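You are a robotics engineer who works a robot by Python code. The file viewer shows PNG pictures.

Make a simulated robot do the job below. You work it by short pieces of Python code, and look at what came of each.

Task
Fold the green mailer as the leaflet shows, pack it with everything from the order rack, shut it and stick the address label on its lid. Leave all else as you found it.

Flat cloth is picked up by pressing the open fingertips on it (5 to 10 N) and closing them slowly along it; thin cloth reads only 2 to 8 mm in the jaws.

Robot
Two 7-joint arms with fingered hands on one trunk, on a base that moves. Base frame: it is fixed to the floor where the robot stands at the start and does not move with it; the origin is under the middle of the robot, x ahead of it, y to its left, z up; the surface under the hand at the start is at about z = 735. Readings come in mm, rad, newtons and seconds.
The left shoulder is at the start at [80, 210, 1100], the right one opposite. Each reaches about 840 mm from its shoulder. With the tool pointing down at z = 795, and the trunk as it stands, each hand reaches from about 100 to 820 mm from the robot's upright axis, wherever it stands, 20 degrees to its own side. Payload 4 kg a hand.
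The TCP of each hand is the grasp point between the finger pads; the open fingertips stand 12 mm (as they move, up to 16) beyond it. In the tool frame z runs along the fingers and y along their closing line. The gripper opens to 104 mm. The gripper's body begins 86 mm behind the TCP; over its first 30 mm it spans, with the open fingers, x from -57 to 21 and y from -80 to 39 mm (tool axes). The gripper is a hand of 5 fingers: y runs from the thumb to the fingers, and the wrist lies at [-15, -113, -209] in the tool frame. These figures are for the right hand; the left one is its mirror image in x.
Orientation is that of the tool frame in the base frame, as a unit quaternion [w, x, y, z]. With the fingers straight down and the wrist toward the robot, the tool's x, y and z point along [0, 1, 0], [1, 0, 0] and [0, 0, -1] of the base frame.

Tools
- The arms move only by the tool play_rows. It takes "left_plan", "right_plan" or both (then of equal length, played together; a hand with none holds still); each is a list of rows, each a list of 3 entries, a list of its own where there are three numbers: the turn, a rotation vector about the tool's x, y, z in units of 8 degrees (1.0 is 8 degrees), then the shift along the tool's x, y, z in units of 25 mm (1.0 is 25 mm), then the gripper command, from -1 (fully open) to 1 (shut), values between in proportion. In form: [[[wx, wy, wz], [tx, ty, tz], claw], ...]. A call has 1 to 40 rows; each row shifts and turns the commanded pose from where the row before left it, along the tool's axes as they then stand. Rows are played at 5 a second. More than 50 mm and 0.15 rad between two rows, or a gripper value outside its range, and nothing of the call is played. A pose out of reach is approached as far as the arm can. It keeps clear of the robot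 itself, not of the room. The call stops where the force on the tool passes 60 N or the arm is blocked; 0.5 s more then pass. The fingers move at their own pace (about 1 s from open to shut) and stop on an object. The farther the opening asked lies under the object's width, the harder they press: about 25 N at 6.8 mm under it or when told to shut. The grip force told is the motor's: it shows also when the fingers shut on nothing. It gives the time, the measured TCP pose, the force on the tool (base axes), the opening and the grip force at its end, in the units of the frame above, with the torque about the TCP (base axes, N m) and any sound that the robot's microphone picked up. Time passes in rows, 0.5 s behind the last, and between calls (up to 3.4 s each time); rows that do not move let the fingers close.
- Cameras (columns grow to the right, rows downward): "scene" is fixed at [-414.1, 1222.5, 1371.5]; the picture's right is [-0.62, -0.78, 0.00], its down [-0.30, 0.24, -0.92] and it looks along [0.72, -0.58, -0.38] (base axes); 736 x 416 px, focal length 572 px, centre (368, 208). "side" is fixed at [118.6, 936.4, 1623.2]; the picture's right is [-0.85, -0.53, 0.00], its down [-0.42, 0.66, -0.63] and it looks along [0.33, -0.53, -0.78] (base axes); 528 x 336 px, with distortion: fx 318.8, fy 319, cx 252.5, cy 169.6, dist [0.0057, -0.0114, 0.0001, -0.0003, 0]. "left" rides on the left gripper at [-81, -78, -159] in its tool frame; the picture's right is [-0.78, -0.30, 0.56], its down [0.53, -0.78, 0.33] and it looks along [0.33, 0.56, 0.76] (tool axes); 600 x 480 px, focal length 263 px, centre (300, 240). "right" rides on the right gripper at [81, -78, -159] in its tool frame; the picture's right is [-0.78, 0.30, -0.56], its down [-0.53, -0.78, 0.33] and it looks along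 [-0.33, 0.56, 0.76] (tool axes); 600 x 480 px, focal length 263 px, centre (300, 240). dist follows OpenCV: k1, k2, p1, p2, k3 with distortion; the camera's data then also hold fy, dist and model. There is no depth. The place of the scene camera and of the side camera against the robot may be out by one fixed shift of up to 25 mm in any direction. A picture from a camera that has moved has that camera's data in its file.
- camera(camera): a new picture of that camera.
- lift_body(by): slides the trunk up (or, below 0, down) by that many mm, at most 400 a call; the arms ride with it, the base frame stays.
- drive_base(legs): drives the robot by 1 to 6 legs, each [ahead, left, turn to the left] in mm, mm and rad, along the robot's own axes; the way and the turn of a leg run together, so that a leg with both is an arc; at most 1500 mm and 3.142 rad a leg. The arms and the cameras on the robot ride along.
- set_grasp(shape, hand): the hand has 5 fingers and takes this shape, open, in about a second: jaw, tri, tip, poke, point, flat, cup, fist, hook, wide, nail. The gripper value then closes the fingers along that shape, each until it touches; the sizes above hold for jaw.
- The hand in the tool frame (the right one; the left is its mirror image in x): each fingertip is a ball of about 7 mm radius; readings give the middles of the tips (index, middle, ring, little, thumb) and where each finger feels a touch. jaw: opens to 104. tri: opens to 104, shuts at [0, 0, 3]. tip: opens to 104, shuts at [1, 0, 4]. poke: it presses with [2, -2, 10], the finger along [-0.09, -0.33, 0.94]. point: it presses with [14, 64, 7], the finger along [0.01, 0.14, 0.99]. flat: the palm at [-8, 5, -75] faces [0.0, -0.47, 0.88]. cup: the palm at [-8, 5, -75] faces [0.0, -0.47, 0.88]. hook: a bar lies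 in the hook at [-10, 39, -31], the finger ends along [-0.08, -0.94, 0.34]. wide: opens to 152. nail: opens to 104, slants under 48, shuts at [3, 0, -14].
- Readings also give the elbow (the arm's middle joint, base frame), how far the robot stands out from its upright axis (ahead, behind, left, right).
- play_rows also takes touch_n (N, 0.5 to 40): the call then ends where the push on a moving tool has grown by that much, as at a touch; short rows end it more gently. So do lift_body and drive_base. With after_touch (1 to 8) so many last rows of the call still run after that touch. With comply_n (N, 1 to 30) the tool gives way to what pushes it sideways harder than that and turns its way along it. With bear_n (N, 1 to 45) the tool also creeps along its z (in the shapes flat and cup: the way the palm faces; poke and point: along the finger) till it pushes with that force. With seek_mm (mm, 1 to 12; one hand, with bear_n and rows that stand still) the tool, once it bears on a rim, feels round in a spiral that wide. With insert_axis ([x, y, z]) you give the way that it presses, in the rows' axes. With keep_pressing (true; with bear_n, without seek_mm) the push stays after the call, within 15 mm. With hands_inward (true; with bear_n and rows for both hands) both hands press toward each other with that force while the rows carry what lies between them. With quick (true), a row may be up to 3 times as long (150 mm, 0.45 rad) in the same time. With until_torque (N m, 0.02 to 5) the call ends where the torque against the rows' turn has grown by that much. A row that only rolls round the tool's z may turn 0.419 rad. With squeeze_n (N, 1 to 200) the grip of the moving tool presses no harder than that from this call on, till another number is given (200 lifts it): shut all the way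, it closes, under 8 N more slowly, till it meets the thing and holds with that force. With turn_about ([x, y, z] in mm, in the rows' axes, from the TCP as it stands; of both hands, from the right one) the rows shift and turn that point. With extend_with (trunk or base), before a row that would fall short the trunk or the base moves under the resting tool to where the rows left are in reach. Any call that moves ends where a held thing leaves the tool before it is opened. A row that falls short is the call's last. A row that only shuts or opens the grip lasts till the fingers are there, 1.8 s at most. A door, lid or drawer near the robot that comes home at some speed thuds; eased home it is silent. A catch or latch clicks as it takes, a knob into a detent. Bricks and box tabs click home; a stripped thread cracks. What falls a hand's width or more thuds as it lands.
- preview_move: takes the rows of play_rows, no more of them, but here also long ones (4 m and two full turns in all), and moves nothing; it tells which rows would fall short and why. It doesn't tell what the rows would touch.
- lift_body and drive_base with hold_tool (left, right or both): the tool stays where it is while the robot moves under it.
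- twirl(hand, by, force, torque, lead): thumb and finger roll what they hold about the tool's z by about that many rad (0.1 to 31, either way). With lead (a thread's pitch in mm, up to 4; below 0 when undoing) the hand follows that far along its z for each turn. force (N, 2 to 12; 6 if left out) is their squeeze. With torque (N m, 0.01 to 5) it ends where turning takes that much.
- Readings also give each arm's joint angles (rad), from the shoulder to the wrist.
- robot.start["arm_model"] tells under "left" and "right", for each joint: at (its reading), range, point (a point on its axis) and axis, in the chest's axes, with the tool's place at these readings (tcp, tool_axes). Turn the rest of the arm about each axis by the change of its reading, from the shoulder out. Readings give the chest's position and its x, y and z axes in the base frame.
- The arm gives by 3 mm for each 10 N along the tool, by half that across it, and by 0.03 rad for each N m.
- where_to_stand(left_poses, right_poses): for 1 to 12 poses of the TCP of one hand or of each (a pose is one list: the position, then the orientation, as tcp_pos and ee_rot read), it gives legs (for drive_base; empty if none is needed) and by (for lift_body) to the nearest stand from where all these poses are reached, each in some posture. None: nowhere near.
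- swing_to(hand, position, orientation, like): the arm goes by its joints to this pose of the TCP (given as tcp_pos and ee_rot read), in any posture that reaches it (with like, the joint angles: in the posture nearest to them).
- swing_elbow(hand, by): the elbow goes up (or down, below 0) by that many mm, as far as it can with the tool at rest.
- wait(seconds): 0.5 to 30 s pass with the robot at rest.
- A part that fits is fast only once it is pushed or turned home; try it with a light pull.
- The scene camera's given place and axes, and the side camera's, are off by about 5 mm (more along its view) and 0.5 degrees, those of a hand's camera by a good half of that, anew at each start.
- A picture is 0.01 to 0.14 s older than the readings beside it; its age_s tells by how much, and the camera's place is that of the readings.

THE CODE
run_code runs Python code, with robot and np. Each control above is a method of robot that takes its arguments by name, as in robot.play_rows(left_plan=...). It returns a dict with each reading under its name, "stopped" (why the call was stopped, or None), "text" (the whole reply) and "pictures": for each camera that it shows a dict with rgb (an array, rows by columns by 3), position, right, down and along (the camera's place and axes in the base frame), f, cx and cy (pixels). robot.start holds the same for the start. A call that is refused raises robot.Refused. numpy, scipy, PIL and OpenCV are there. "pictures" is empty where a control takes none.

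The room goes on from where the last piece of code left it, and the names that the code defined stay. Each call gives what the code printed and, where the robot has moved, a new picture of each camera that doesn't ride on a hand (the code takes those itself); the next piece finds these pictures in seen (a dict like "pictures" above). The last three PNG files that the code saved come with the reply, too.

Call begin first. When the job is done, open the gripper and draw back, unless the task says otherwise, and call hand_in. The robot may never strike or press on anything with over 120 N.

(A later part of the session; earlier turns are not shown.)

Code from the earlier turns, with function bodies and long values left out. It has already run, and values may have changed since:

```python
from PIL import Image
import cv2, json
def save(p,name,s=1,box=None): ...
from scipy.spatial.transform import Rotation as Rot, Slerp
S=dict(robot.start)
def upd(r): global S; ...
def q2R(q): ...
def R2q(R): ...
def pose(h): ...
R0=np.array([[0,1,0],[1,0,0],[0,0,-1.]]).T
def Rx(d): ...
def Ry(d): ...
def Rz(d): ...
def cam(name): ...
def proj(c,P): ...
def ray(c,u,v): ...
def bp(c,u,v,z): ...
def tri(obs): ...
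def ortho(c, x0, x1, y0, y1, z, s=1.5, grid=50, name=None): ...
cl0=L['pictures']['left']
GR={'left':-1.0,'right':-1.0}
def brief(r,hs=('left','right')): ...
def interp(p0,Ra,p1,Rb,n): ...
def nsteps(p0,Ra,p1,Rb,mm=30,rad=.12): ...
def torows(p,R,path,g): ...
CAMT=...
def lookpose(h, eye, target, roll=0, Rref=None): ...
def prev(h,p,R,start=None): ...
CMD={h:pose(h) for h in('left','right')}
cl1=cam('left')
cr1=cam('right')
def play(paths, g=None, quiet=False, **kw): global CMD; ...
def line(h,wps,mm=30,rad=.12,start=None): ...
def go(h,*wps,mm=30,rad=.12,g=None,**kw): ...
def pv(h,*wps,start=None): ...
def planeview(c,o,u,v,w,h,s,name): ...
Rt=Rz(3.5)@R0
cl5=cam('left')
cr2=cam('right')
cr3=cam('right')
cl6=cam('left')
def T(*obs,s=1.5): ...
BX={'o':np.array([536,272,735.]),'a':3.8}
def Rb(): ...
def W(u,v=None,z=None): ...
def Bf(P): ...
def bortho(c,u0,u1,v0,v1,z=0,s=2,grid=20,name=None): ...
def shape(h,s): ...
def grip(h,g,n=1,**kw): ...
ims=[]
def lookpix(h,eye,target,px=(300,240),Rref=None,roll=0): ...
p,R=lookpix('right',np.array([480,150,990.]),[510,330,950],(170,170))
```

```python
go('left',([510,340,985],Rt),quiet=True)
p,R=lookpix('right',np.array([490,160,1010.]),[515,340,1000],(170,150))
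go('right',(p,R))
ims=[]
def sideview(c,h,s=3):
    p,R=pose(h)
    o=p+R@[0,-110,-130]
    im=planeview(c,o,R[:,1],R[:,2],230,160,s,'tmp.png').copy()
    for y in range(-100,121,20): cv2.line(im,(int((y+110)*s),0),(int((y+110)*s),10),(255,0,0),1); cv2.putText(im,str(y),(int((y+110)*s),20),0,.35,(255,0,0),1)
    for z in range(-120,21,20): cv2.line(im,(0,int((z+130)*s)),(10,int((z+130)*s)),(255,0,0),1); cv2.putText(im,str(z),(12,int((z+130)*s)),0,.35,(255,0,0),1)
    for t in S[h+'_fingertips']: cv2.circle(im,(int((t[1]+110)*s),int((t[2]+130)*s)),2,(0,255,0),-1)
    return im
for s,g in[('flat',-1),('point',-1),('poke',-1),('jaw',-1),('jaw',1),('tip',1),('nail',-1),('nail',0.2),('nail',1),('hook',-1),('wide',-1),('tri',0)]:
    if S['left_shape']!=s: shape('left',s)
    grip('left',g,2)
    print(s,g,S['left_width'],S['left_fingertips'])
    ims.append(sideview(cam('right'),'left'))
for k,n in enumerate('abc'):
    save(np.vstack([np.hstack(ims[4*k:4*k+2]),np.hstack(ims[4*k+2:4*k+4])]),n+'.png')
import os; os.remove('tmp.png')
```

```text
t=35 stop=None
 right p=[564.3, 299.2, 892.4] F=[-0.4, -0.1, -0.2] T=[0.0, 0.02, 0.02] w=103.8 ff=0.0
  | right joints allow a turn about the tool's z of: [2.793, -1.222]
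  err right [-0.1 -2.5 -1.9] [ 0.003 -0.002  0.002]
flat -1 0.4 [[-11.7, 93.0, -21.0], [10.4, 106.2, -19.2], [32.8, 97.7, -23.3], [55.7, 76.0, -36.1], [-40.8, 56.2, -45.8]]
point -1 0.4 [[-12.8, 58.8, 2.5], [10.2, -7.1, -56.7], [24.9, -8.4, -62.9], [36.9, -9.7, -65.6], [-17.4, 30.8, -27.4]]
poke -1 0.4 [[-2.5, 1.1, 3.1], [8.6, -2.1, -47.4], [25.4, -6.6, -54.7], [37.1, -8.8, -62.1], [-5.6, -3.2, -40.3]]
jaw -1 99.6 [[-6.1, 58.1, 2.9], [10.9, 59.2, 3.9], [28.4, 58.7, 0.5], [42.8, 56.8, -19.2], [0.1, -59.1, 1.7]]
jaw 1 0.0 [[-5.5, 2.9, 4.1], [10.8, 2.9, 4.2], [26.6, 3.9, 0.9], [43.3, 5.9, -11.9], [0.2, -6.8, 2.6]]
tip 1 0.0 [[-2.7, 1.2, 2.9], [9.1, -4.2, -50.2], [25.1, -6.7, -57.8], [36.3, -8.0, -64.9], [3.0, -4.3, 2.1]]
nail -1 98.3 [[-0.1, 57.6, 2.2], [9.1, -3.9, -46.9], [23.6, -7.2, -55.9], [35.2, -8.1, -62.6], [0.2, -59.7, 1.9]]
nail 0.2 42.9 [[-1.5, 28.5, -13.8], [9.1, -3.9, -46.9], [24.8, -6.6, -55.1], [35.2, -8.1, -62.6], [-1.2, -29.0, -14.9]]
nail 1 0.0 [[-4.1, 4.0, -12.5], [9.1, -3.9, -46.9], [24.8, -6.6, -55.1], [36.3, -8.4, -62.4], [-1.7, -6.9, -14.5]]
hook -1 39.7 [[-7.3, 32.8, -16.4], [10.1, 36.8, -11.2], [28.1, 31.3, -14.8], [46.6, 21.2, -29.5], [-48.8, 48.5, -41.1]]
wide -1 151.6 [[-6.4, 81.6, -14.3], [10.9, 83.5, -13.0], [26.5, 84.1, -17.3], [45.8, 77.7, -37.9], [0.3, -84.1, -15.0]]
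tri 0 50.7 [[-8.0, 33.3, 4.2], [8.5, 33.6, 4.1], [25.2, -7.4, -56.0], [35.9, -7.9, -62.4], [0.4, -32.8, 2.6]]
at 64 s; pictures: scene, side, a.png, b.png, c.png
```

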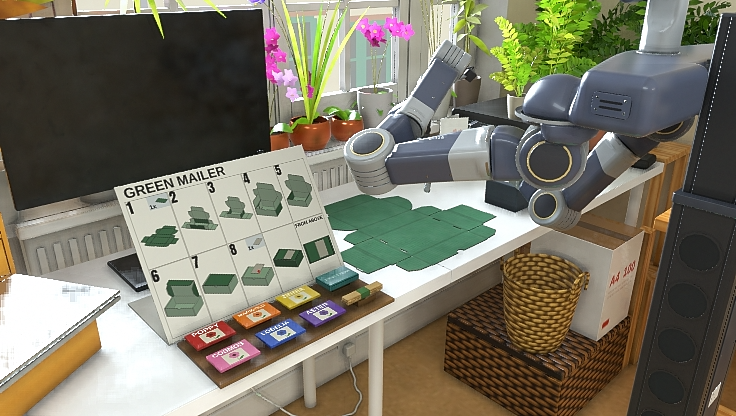

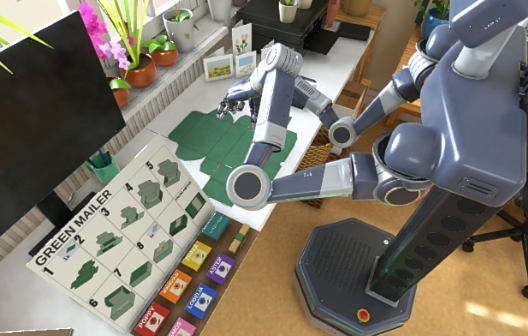

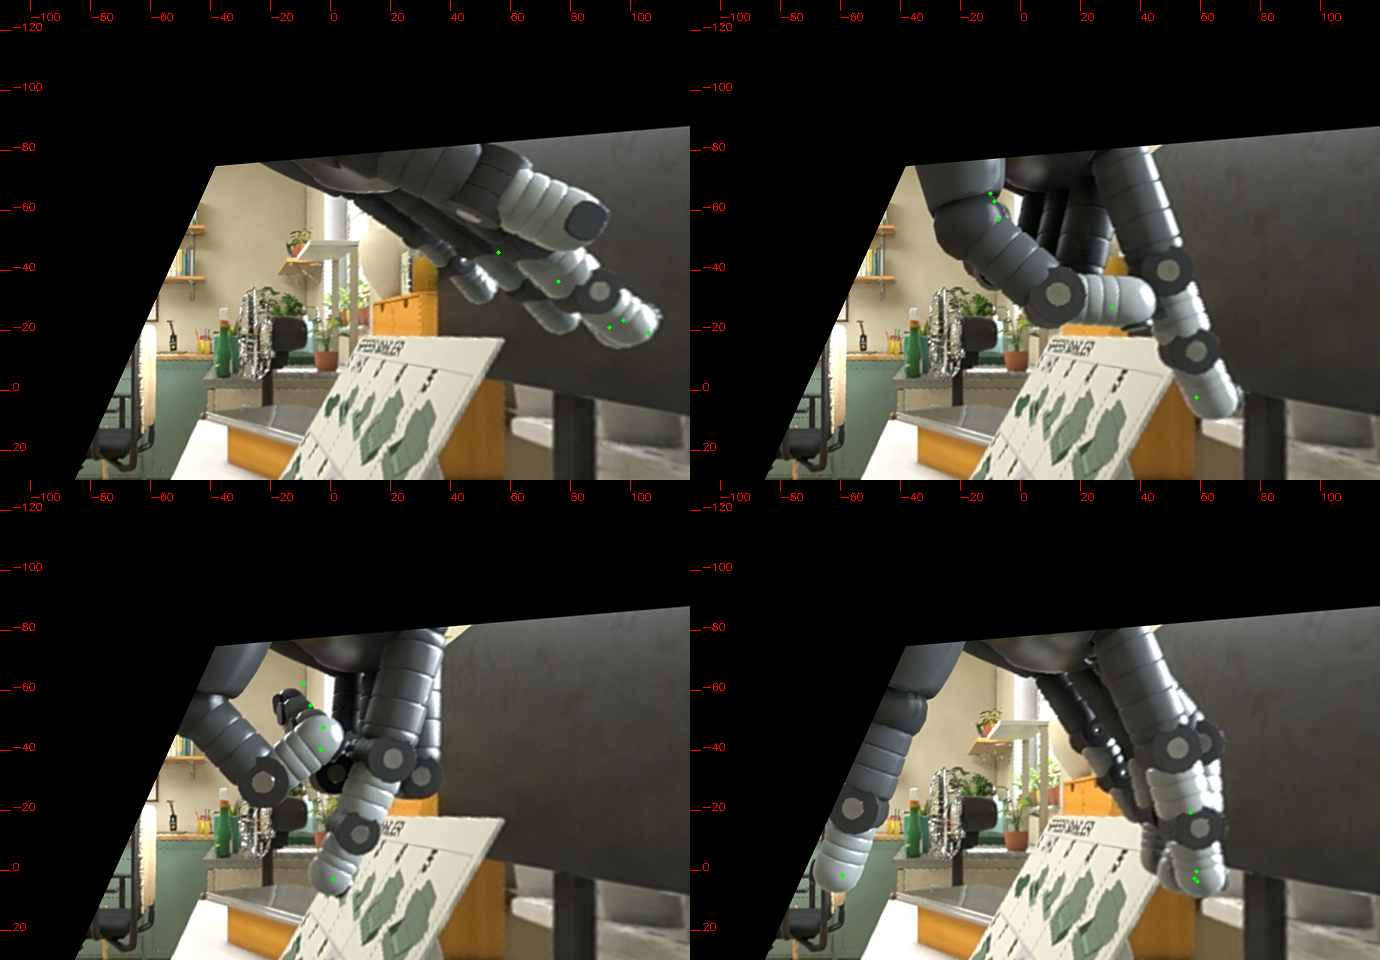

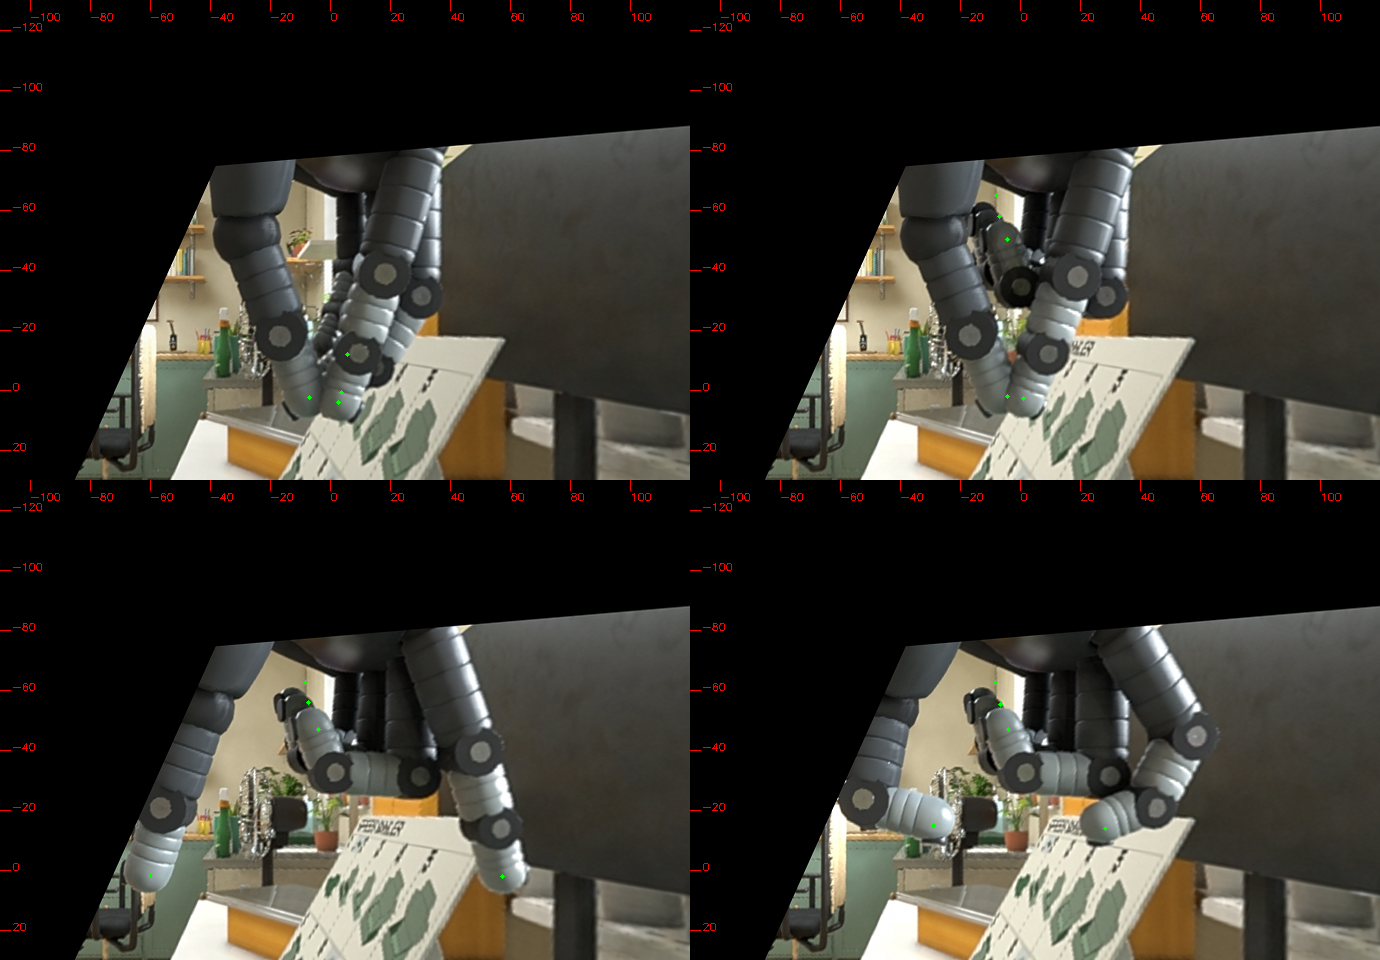

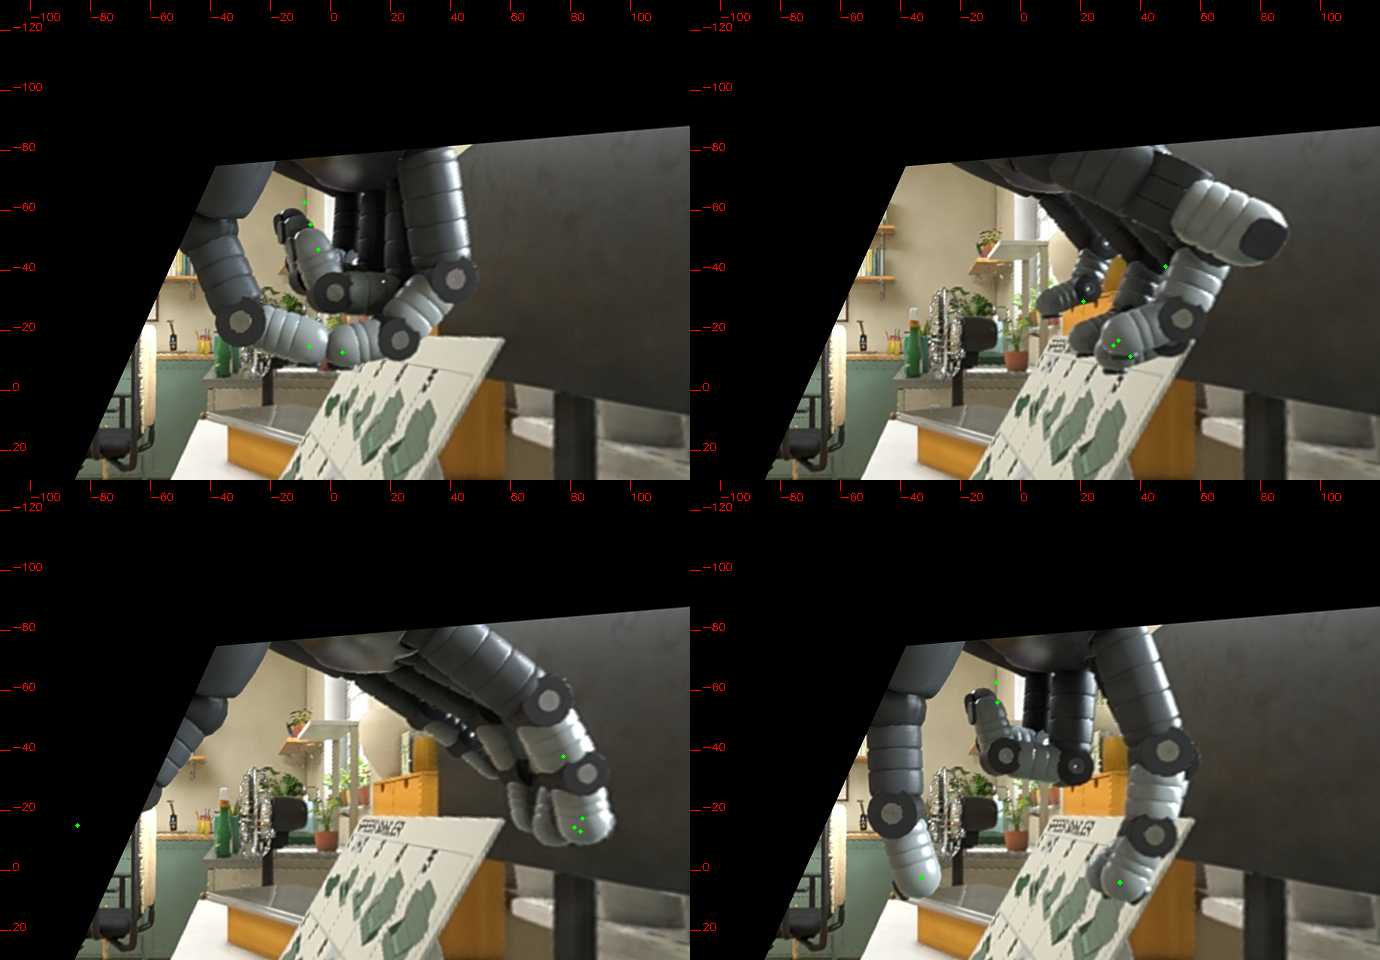

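```python
def Rh(yaw=0,pitch=0,roll=0): return Rz(BX['a']+yaw)@Ry(-pitch)@Rx(roll)@R0
def sync():
    for h in CMD: CMD[h]=pose(h)
def at(P,R,off): return (np.array(P,float)-R@np.array(off,float),R)
def tipw(h,i=0):
    p,R=pose(h); return p+R@np.array(S[h+'_fingertips'][i])
def tips(h):
    print(h,'tips B:',[np.round(Bf(tipw(h,i)),1).tolist() for i in range(5)],'elbow',S[h+'_elbow'],'q',S[h+'_joint angles'])
go('right',(W(-150,-150,120),Rh(0)),quiet=True)
r=upd(robot.lift_body(by=120)); sync(); brief(r)
shape('left','poke'); shape('right','nail'); grip('right',0.12,2)
POKE={'left':np.array([-2.4,0.8,3.2]),'right':np.array([2.4,0.8,3.2])}
Rhold=Rh(-60,20)
pv('left',at(W(10,55,60),Rhold,POKE['left']),at(W(10,55,9),Rhold,POKE['left']))
go('left',at(W(10,55,40),Rhold,POKE['left']))
tips('left'); tips('right'); print(S['right_fingertips'],S['right_width'])
```

```text
t=69 stop=None
 left p=[508.2, 340.2, 1105.3] F=[0.1, 0.0, 0.4] T=[0.0, 0.02, 0.02] w=50.8 ff=0.0
 right p=[396.9, 113.0, 972.9] F=[0.7, 0.3, 0.3] T=[0.03, 0.0, 0.01] w=103.8 ff=0.1
7 every row is in reach
t=76 stop=None
 left p=[541.6, 331.3, 778.0] F=[0.3, 0.0, -0.1] T=[0.01, 0.0, 0.0] w=0.0 ff=0.1
  | left joints allow a turn about the tool's z of: [2.094, -0.175]
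  err left [-3.2  0.8  0.3] [-0.005 -0.004  0.006]
left tips B: [[5.4, 56.9, 39.4], [5.5, 79.9, 86.0], [16.2, 93.7, 92.0], [25.4, 103.1, 98.3], [-6.2, 70.8, 79.5]] elbow [187.3, 613.0, 1004.7] q [0.803, 0.766, -1.545, 1.161, 1.754, -0.599, -1.194]
right tips B: [[-122.0, -148.5, 253.6], [-155.5, -159.3, 287.1], [-159.8, -174.3, 294.7], [-159.3, -186.4, 300.8], [-182.3, -147.5, 253.6]] elbow [129.8, 65.6, 924.6] q [-0.654, 0.248, 0.408, 2.318, -0.241, -1.89, 0.061]
[[1.1, 29.5, -13.7], [-9.6, -4.0, -47.3], [-24.6, -8.3, -54.9], [-36.7, -7.8, -61.0], [2.3, -30.8, -13.9]] 46.0
at 76 s; pictures: scene, side
```

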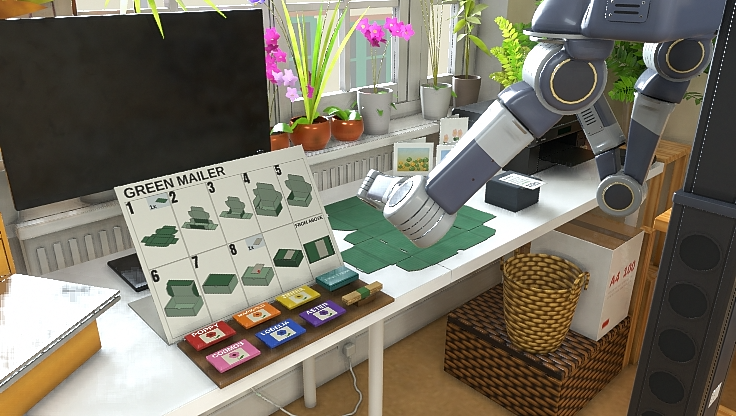

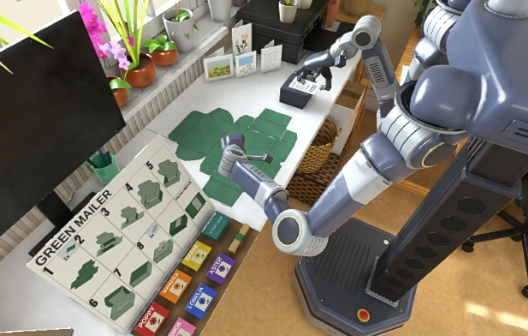

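```python
def syn(h): CMD[h]=pose(h)
def fine(h,p,R,n=2,tol=0.8):
    for i in range(n):
        syn(h); e=np.linalg.norm(CMD[h][0]-p); a=np.linalg.norm(Rot.from_matrix(CMD[h][1].T@R).as_rotvec())
        if e<tol and a<.008: break
        go(h,(p,R),quiet=True)
    syn(h)
def rel(h,d,mm=30,**kw):
    p,R=CMD[h]; return go(h,(p+Rb()@np.array(d,float),R),mm=mm,**kw)
def FB(h): return np.round(np.array(S[h+'_force'])@Rb(),1)
def touch(h,d,n=2.5,mm=3,**kw):
    r=rel(h,d,mm=mm,touch_n=n,quiet=True,**kw); return r
fine('left',*at(W(10,55,22),Rhold,POKE['left']))
r=touch('left',[0,0,-22],2.5,2); tips('left'); print(r['text'])
```

```text
t=79 stop=stopped in row 9 (left hand): the force on the tool changed by as much as was asked; the commanded pose now lies on the row's line, as far along as the tool got
 left p=[545.9, 328.5, 747.7] F=[-0.2, -0.7, 0.3] T=[0.0, 0.0, -0.01] w=0.0 ff=0.0
  | left_touch: [[-2.8, 0.5, 10.1], -, -, -, -]
  | left joints allow a turn about the tool's z of: [1.396, -0.175]
  | stopped in row 9 (left hand): the force on the tool changed by as much as was asked; the commanded pose now lies on the row's line, as far along as the tool got
  err left [ 1.8 -0.2 10.3] [ 0.    -0.    -0.002]
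left tips B: [[11.6, 53.1, 10.8], [9.7, 76.6, 55.8], [20.5, 90.3, 61.9], [29.8, 99.6, 68.3], [-2.1, 67.7, 49.2]] elbow [189.1, 598.2, 993.0] q [0.733, 0.717, -1.485, 1.033, 1.824, -0.606, -1.347]
t: 79.4
left_tcp_pos: [545.9, 328.5, 747.7]
left_ee_rot: [0.167, 0.943, 0.284, 0.053]
left_force: [-0.2, -0.7, 0.3]
left_torque: [0.0, 0.0, -0.01]
left_width: 0.0
left_finger_force: 0.0
left_shape: poke
left_fingertips: [[-1.8, 1.2, 2.5], [8.5, -3.3, -47.1], [24.7, -7.3, -55.0], [37.4, -8.4, -62.1], [-6.2, -3.8, -40.3]]
left_touch: [[-2.8, 0.5, 10.1], -, -, -, -]
left_joint angles: [0.733, 0.717, -1.485, 1.033, 1.824, -0.606, -1.347]
left_elbow: [189.1, 598.2, 993.0]
right_tcp_pos: [396.0, 112.8, 974.9]
right_ee_rot: [0.001, 0.682, 0.732, 0.001]
right_force: [0.4, 0.2, 0.2]
right_torque: [-0.03, 0.0, -0.01]
right_width: 46.0
right_finger_force: 0.0
right_shape: nail
right_fingertips: [[1.1, 29.5, -13.7], [-9.6, -4.0, -47.3], [-24.6, -8.3, -54.9], [-36.7, -7.8, -61.0], [2.3, -30.8, -13.9]]
right_joint angles: [-0.654, 0.248, 0.408, 2.318, -0.239, -1.89, 0.061]
right_elbow: [129.8, 65.6, 924.6]
left joints allow a turn about the tool's z of: [1.396, -0.175]
trunk travel left (down, up): [-595.0, 245.0]
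robot x, y, heading: [1.2, 229.6, 0.056]
stands out: [602.0, 270.0, 431.0, 300.0]
chest position: [4.2, 229.8, 1220.4]
chest axes: [[0.9983, 0.0577, -0.002], [-0.0577, 0.9983, -0.0005], [0.002, 0.0006, 1.0]]
stopped in row 9 (left hand): the force on the tool changed by as much as was asked; the commanded pose now lies on the row's line, as far along as the tool got
at 79 s; pictures: scene, side
```

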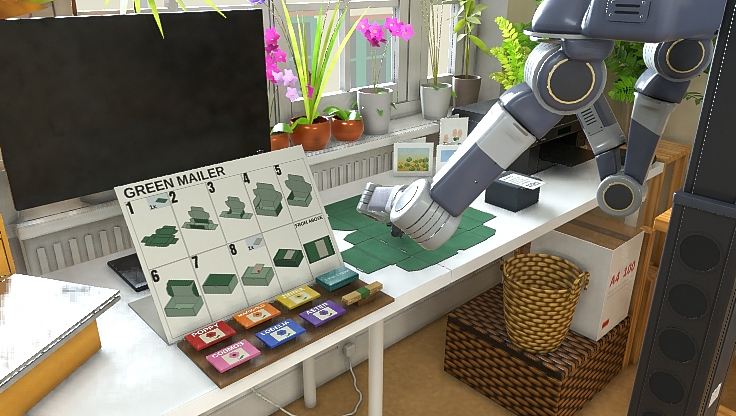

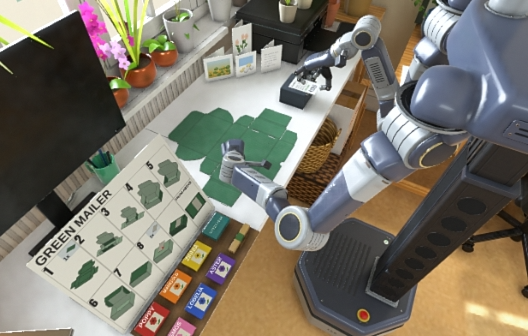

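```python
def hold(h,n=10,rows=5,keep=True):
    r=play({h:[CMD[h]]*rows},quiet=True,bear_n=n,keep_pressing=keep); print('hold',h,FB(h),np.round(Bf(tipw(h)),1),r['stopped']); return r
hold('left',10)
Rn=Rh(0,0)
TH=np.array(S['right_fingertips'][4]); print(TH)
pv('right',at(W(-146,-55,60),Rn,TH),at(W(-146,-55,8),Rn,TH),at(W(-120,-55,50),Rn,TH),at(W(-60,-55,65),Rn,TH))
go('right',at(W(-146,-55,40),Rn,TH)); tips('right'); print(FB('left'))
save(cam('right'),'a.png',1.5); save(cam('left'),'b.png',1.5)
```

```text
hold left [-1.4  0.7 10.9] [11.5 54.6  8.3] None
[  2.3 -30.8 -13.9]
8 every row is in reach
t=83 stop=None
 right p=[426.3, 211.2, 765.3] F=[-0.6, -0.2, -0.2] T=[0.03, -0.02, 0.01] w=46.0 ff=0.0
  | left_touch: [[-5.8, 4.2, 11.9], -, -, -, -]
  | right joints allow a turn about the tool's z of: [2.793, -3.84]
  err right [-0.   3.9  4.2] [ 0.    -0.003  0.004]
right tips B: [[-85.5, -52.2, 44.1], [-119.1, -63.0, 77.6], [-123.3, -78.0, 85.2], [-122.8, -90.1, 91.3], [-145.8, -51.2, 44.1]] elbow [74.4, 13.0, 918.6] q [-0.813, -0.005, 0.232, 1.691, -0.367, -1.143, 0.63]
[-2.2  1.3  9.7]
at 83 s; pictures: scene, side, a.png, b.png
```

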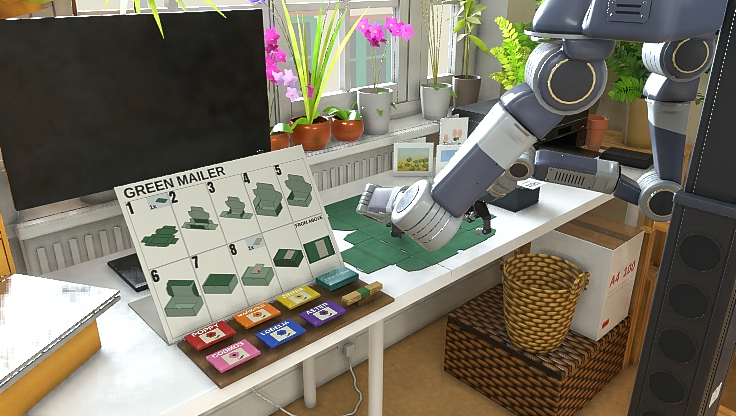

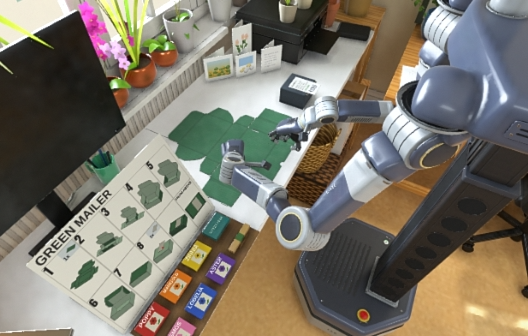

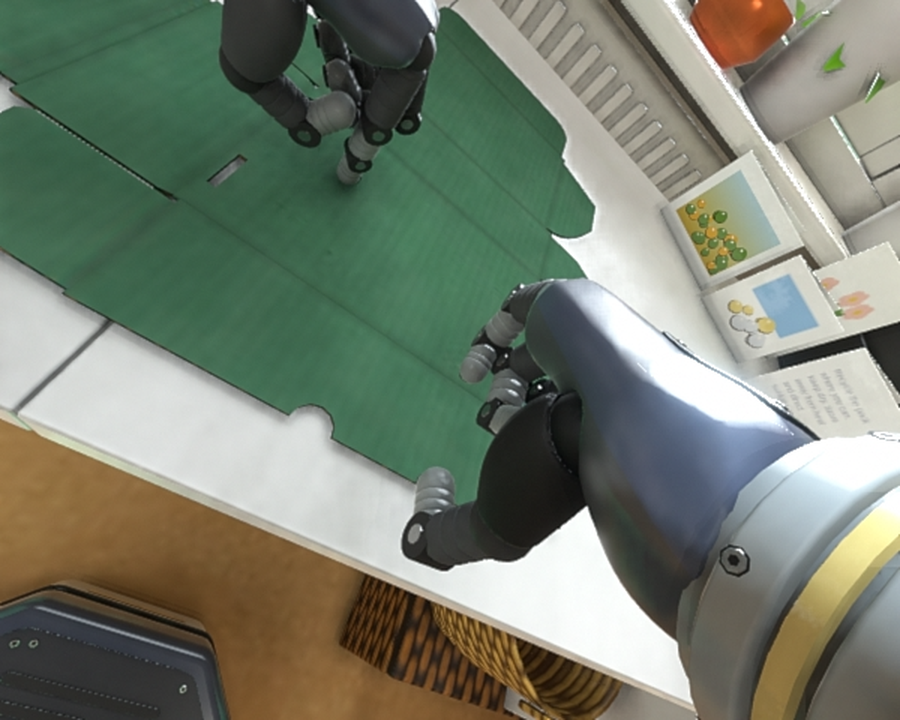

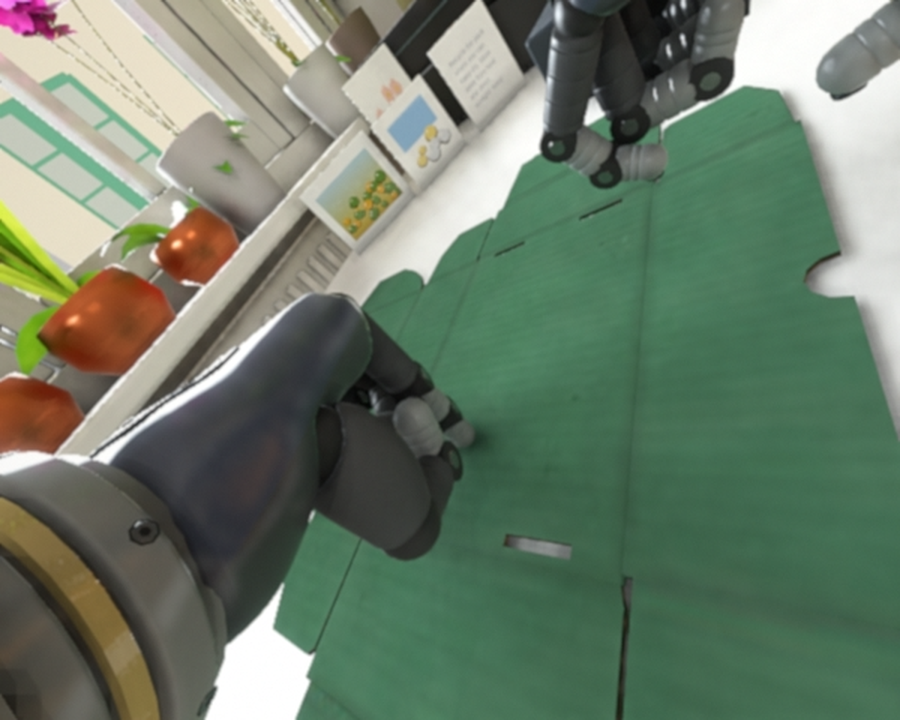

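```python
Rn=Rh(0,6)
fine('right',*at(W(-146,-55,18),Rn,TH))
r=touch('right',[0,0,-18],2.0,1.5); tips('right'); print(S.get('right_touch'),FB('right'))
def zoom(h,P,name,half=60,s=6,c=None):
    c=c or cam(h); u,v=proj(c,P); u=int(np.clip(u,half,600-half)); v=int(np.clip(v,half,480-half))
    save(c,name,s,(u-half,v-half,u+half,v+half)); return c
zoom('right',tipw('right',4),'a.png',70,5); zoom('left',tipw('right',4),'b.png',70,5)
```

```text
t=87 stop=stopped in row 8 (right hand): the force on the tool changed by as much as was asked; the commanded pose now lies on the row's line, as far along as the tool got
 right p=[426.9, 204.2, 732.5] F=[-0.5, -1.0, 0.4] T=[0.01, 0.03, 0.02] w=45.5 ff=0.1
  | left_touch: [[-4.9, 4.3, 10.6], -, -, -, -]
  | right_touch: [-, -, -, -, [-2.7, -34.4, -6.7]]
  | right joints allow a turn about the tool's z of: [2.793, -3.491]
  | stopped in row 8 (right hand): the force on the tool changed by as much as was asked; the commanded pose now lies on the row's line, as far along as the tool got
  err right [-0.5 -2.7  9.7] [0.001 0.001 0.002]
right tips B: [[-86.9, -59.4, 14.1], [-123.7, -70.1, 44.1], [-128.8, -85.1, 51.2], [-128.9, -97.2, 57.3], [-146.7, -59.2, 8.7]] elbow [58.9, -7.8, 920.9] q [-0.826, -0.089, 0.201, 1.607, -0.494, -0.939, 0.803]
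[None, None, None, None, [-2.7, -34.4, -6.7]] [-0.6 -1.   0.4]
at 87 s; pictures: scene, side, a.png, b.png
```

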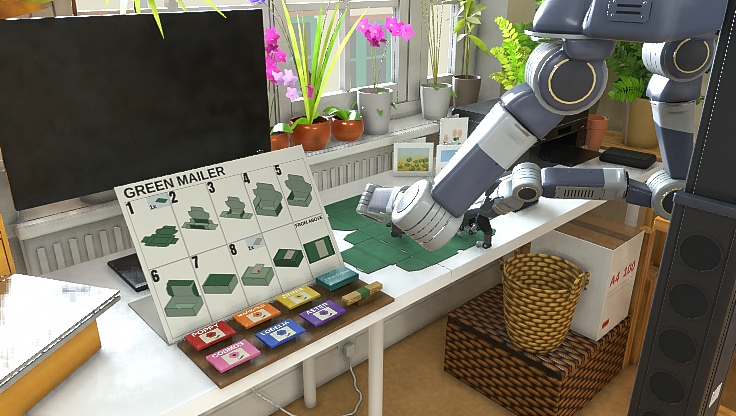

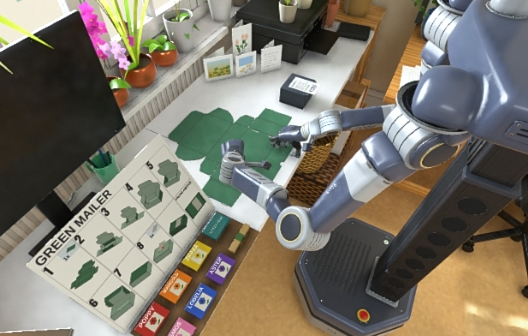

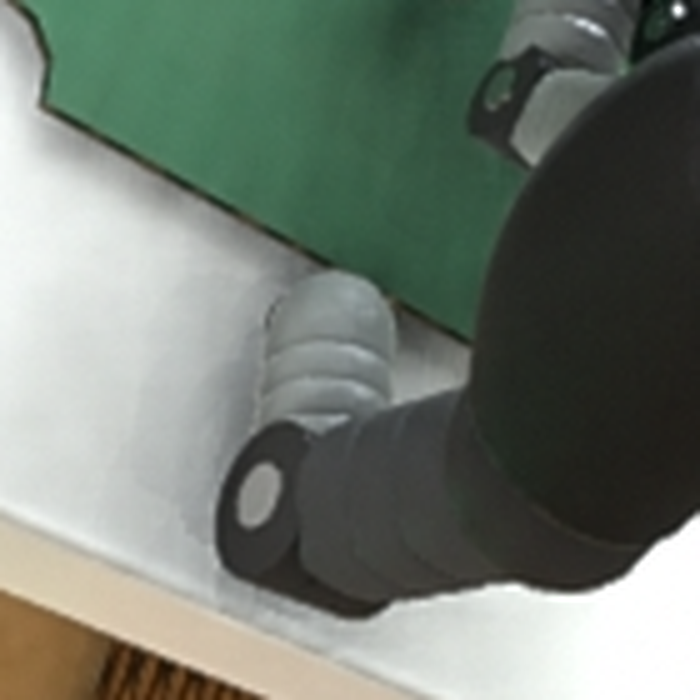

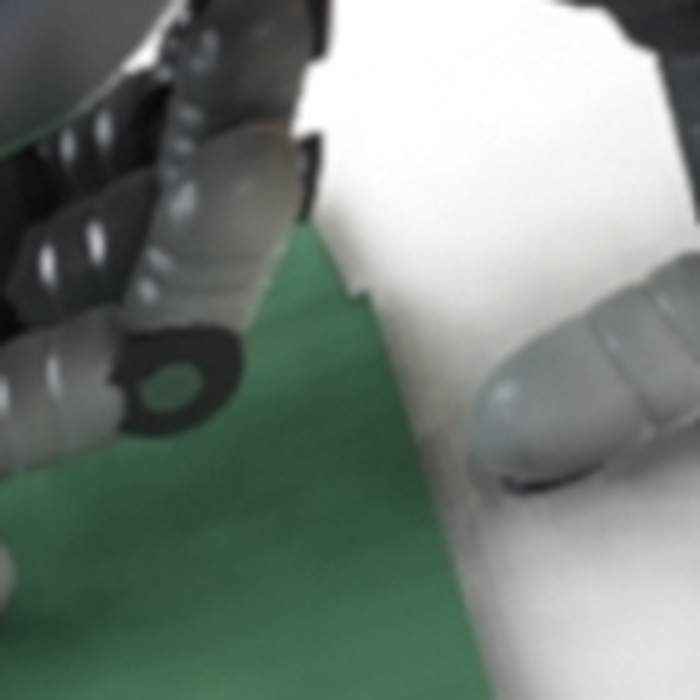

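```python
for i in range(6):
    r=rel('right',[3 if i<2 else 2,0,0],mm=1.5,bear_n=2.5,quiet=True)
    print(i,np.round(Bf(tipw('right',4)),1),FB('right'),S.get('right_touch') if 'right_touch' in r else None,FB('left'))
    if FB('right')[0]<-5: break
zoom('right',tipw('right',4),'a.png',70,5); zoom('left',tipw('right',4),'b.png',70,5)
```

```text
0 [-143.9  -59.5    7.9] [-1.5 -0.   2.2] [None, None, None, None, [-2.4, -34.4, -7.4]] [-2.   2.3 10.3]
1 [-139.8  -57.1    8.6] [-0.5  0.4  0.9] [None, None, None, None, [-1.4, -31.5, -6.6]] [-2.3  0.7  9.9]
2 [-140.6  -59.3    6.8] [-2.8 -0.   3.6] [None, None, None, None, [-1.5, -28.7, -6.6]] [-1.8  2.4 10.1]
3 [-138.3  -58.5    7.3] [-3.8 -1.3  2.7] [None, None, None, None, [-2.1, -27.5, -7.0]] [0.5 0.5 8.9]
4 [-135.5  -59.8    8.6] [-3.8 -1.8  3. ] [None, None, None, None, [-1.1, -26.8, -7.1]] [-0.2  0.2 10.5]
5 [-134.5  -59.4    8.7] [-5.2 -1.7  3.4] [None, None, None, None, [-1.1, -26.7, -6.5]] [1.2 0.3 9.1]
at 92 s; pictures: scene, side, a.png, b.png
```

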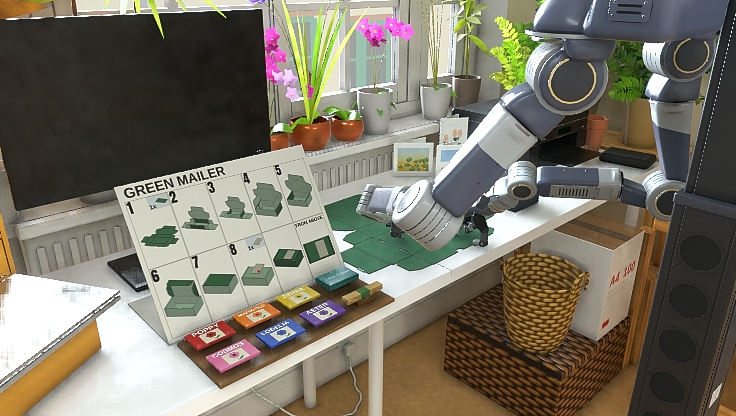

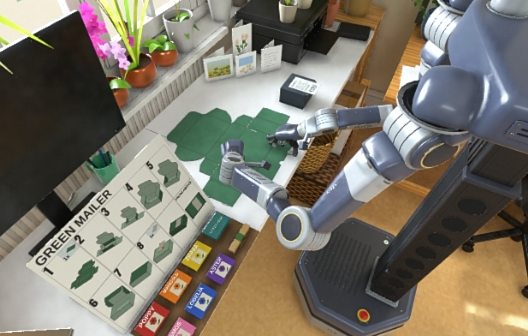

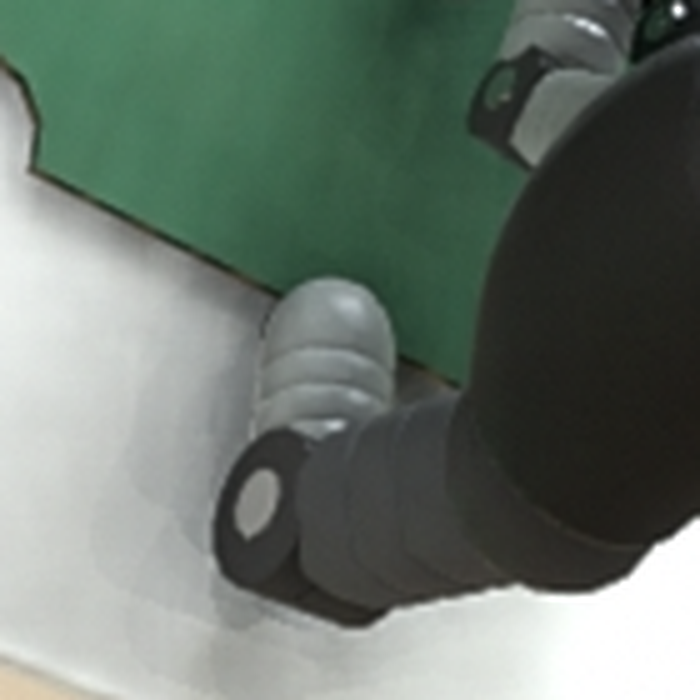

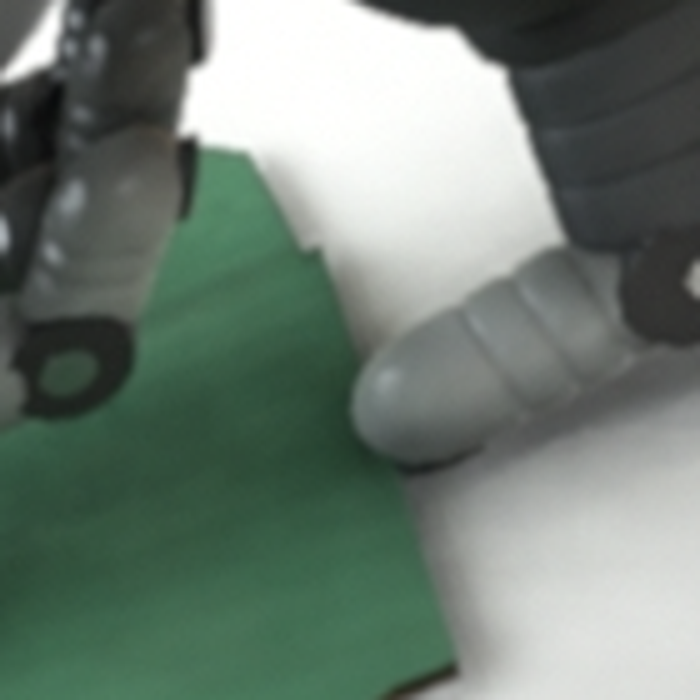

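```python
p,R=CMD['right']
path=[(p+Rb()@np.array([0.5+65*(1-np.cos(np.arcsin(z/65))),0,z]),R) for z in (1,2,4,6,8,10,12)]
r=play({'right':path},quiet=True)
print(np.round(Bf(tipw('right',4)),1),FB('right'),r.get('right_touch'),FB('left'))
zoom('right',tipw('right',4),'a.png',100,4); zoom('left',tipw('right',4),'b.png',100,4)
```

```text
[-128.9  -57.1   21.1] [-0.1  0.1 -0.3] None [ 2.8  1.1 11.2]
at 94 s; pictures: scene, side, a.png, b.png
```

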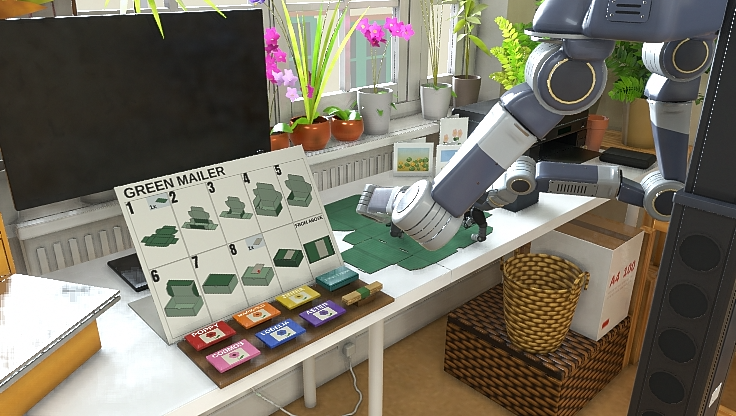

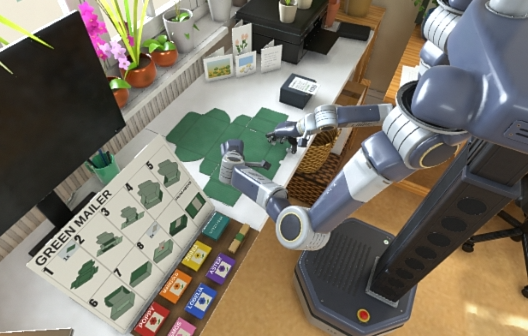

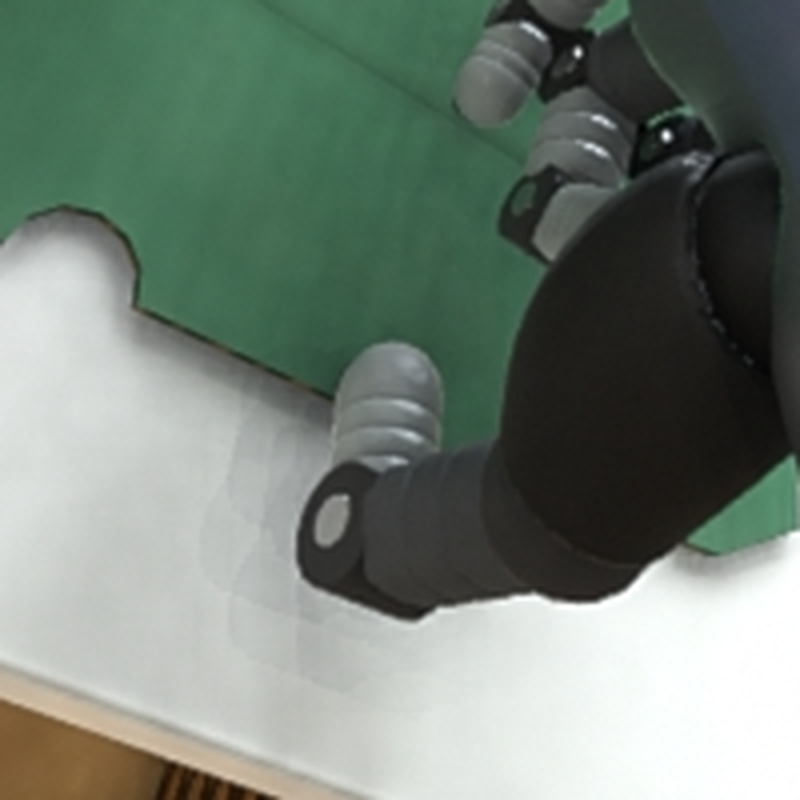

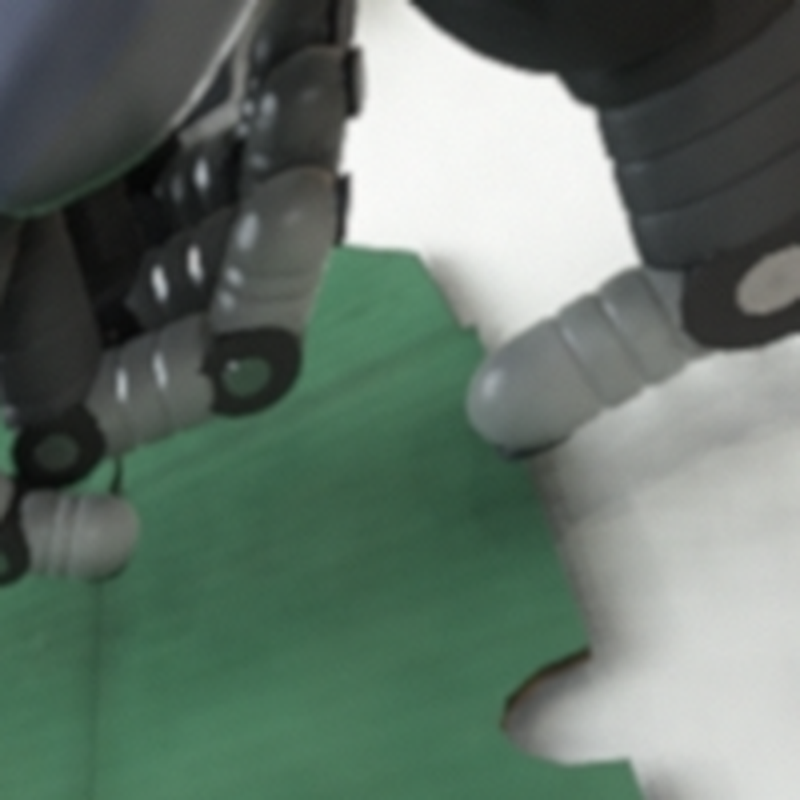

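```python
rel('right',[0,0,50],quiet=True); shape('right','poke')
RholdR=Rh(50,20)
pv('right',at(W(10,-60,50),RholdR,POKE['right']),at(W(10,-60,9),RholdR,POKE['right']),at(W(-70,-60,9),RholdR,POKE['right']))
p,R=CMD['left']; pv('left',(p+Rb()@[-80,0,0],R))
go('right',at(W(10,-60,30),RholdR,POKE['right']))
tips('right'); tips('left')
save(cam('right'),'a.png',1.5)
```

```text
8 every row is in reach
2 every row is in reach
t=98 stop=None
 right p=[556.6, 208.4, 766.8] F=[-0.6, 0.6, -0.6] T=[0.0, 0.0, 0.0] w=0.0 ff=0.0
  | left_touch: [[-4.4, 4.1, 10.8], -, -, -, -]
  | right joints allow a turn about the tool's z of: [3.84, -2.094]
  err right [ 4.3 -1.6 -0.9] [-0.    -0.007  0.001]
right tips B: [[14.0, -61.8, 29.2], [9.0, -85.7, 74.5], [17.2, -100.1, 81.8], [24.3, -110.1, 86.4], [-0.2, -73.6, 69.8]] elbow [162.5, 62.7, 927.6] q [-0.344, 0.318, 0.447, 1.199, 0.808, -1.011, -1.288]
left tips B: [[12.9, 53.6, 10.5], [10.9, 78.4, 55.0], [21.5, 92.2, 61.1], [30.7, 101.6, 67.4], [-0.8, 69.4, 48.4]] elbow [191.1, 596.4, 992.6] q [0.726, 0.709, -1.464, 1.021, 1.833, -0.609, -1.372]
at 99 s; pictures: scene, side, a.png
```

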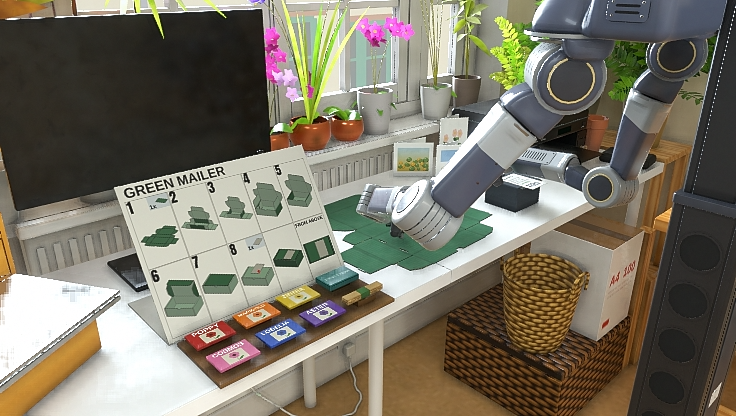

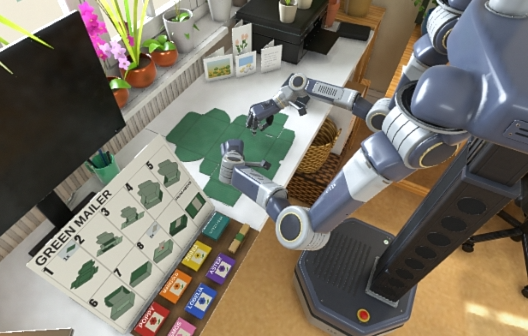

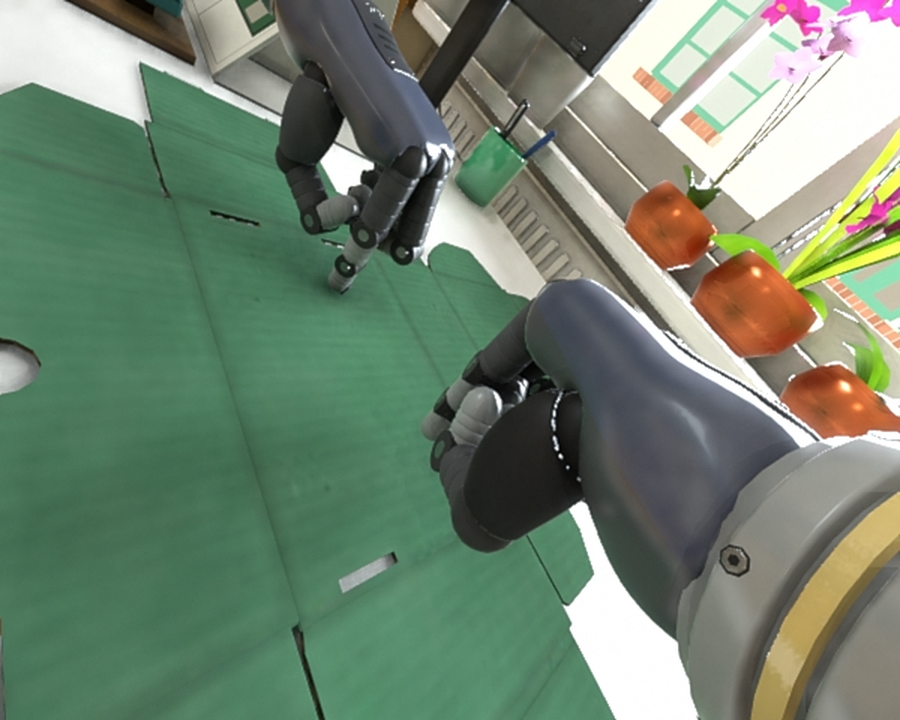

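```python
syn('right'); touch('right',[0,0,-26],2.5,2); tips('right')
syn('left')
play({'left':[CMD['left']]*4,'right':[CMD['right']]*4},bear_n=4,quiet=True); print(FB('left'),FB('right'))
d=Rb()@np.array([-82,-6,0.])
paths={h:line(h,[CMD[h][0]+d],mm=5) for h in('left','right')}
r=play(paths,bear_n=4); tips('left'); tips('right')
save(cam('right'),'a.png',1.5)
```

```text
t=101 stop=stopped in row 12 (right hand): the force on the tool changed by as much as was asked; the commanded pose now lies on the row's line, as far along as the tool got
 right p=[555.2, 211.0, 746.8] F=[0.6, 0.9, 1.2] T=[0.02, -0.01, -0.01] w=0.0 ff=0.2
  | left_touch: [[-5.2, 3.4, 11.5], -, -, -, -]
  | right_touch: [[3.2, -2.9, 8.4], -, -, -, -]
  | right joints allow a turn about the tool's z of: [0.698, -1.92]
  | stopped in row 12 (right hand): the force on the tool changed by as much as was asked; the commanded pose now lies on the row's line, as far along as the tool got
  err right [-1.4  2.6  6. ] [0.003 0.003 0.003]
right tips B: [[11.4, -60.1, 8.9], [8.0, -83.2, 54.4], [16.2, -97.5, 61.7], [23.3, -107.6, 66.3], [-1.3, -71.0, 49.8]] elbow [161.0, 65.1, 930.0] q [-0.34, 0.323, 0.445, 1.126, 0.838, -0.965, -1.347]
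[ 1.3 -1.2  3.5] [-2.5 -1.   6.1]
t=107 stop=None
 left p=[463.5, 317.5, 746.8] F=[1.1, 1.0, 3.6] T=[-0.02, -0.01, -0.01] w=0.0 ff=0.1
 right p=[474.9, 199.7, 746.4] F=[0.9, -0.8, 4.2] T=[0.04, -0.04, -0.02] w=0.0 ff=0.1
  | left_touch: [[-5.3, -1.8, 9.2], -, -, -, -]
  | right_touch: [[3.7, 4.2, 11.0], -, -, -, -]
  | left joints allow a turn about the tool's z of: [2.793, -2.618]
  | right joints allow a turn about the tool's z of: [0.524, -2.443]
  err left [-1.8  0.3 -1.9] [0.001 0.003 0.002]
  err right [ 0.5  0.5 -0.7] [ 0.002 -0.001  0.002]
left tips B: [[-74.8, 51.5, 9.8], [-73.3, 71.2, 54.9], [-62.6, 84.9, 60.9], [-53.3, 94.3, 67.3], [-85.1, 62.2, 48.3]] elbow [117.0, 612.5, 975.2] q [1.121, 0.6, -1.78, 1.36, 1.562, -0.555, -1.183]
right tips B: [[-68.0, -64.6, 9.1], [-73.1, -89.2, 53.9], [-65.0, -103.6, 61.2], [-57.9, -113.7, 65.8], [-82.4, -77.1, 49.3]] elbow [80.4, 28.0, 921.6] q [-0.417, 0.026, 0.41, 1.428, 0.934, -0.922, -1.269]
at 107 s; pictures: scene, side, a.png
```

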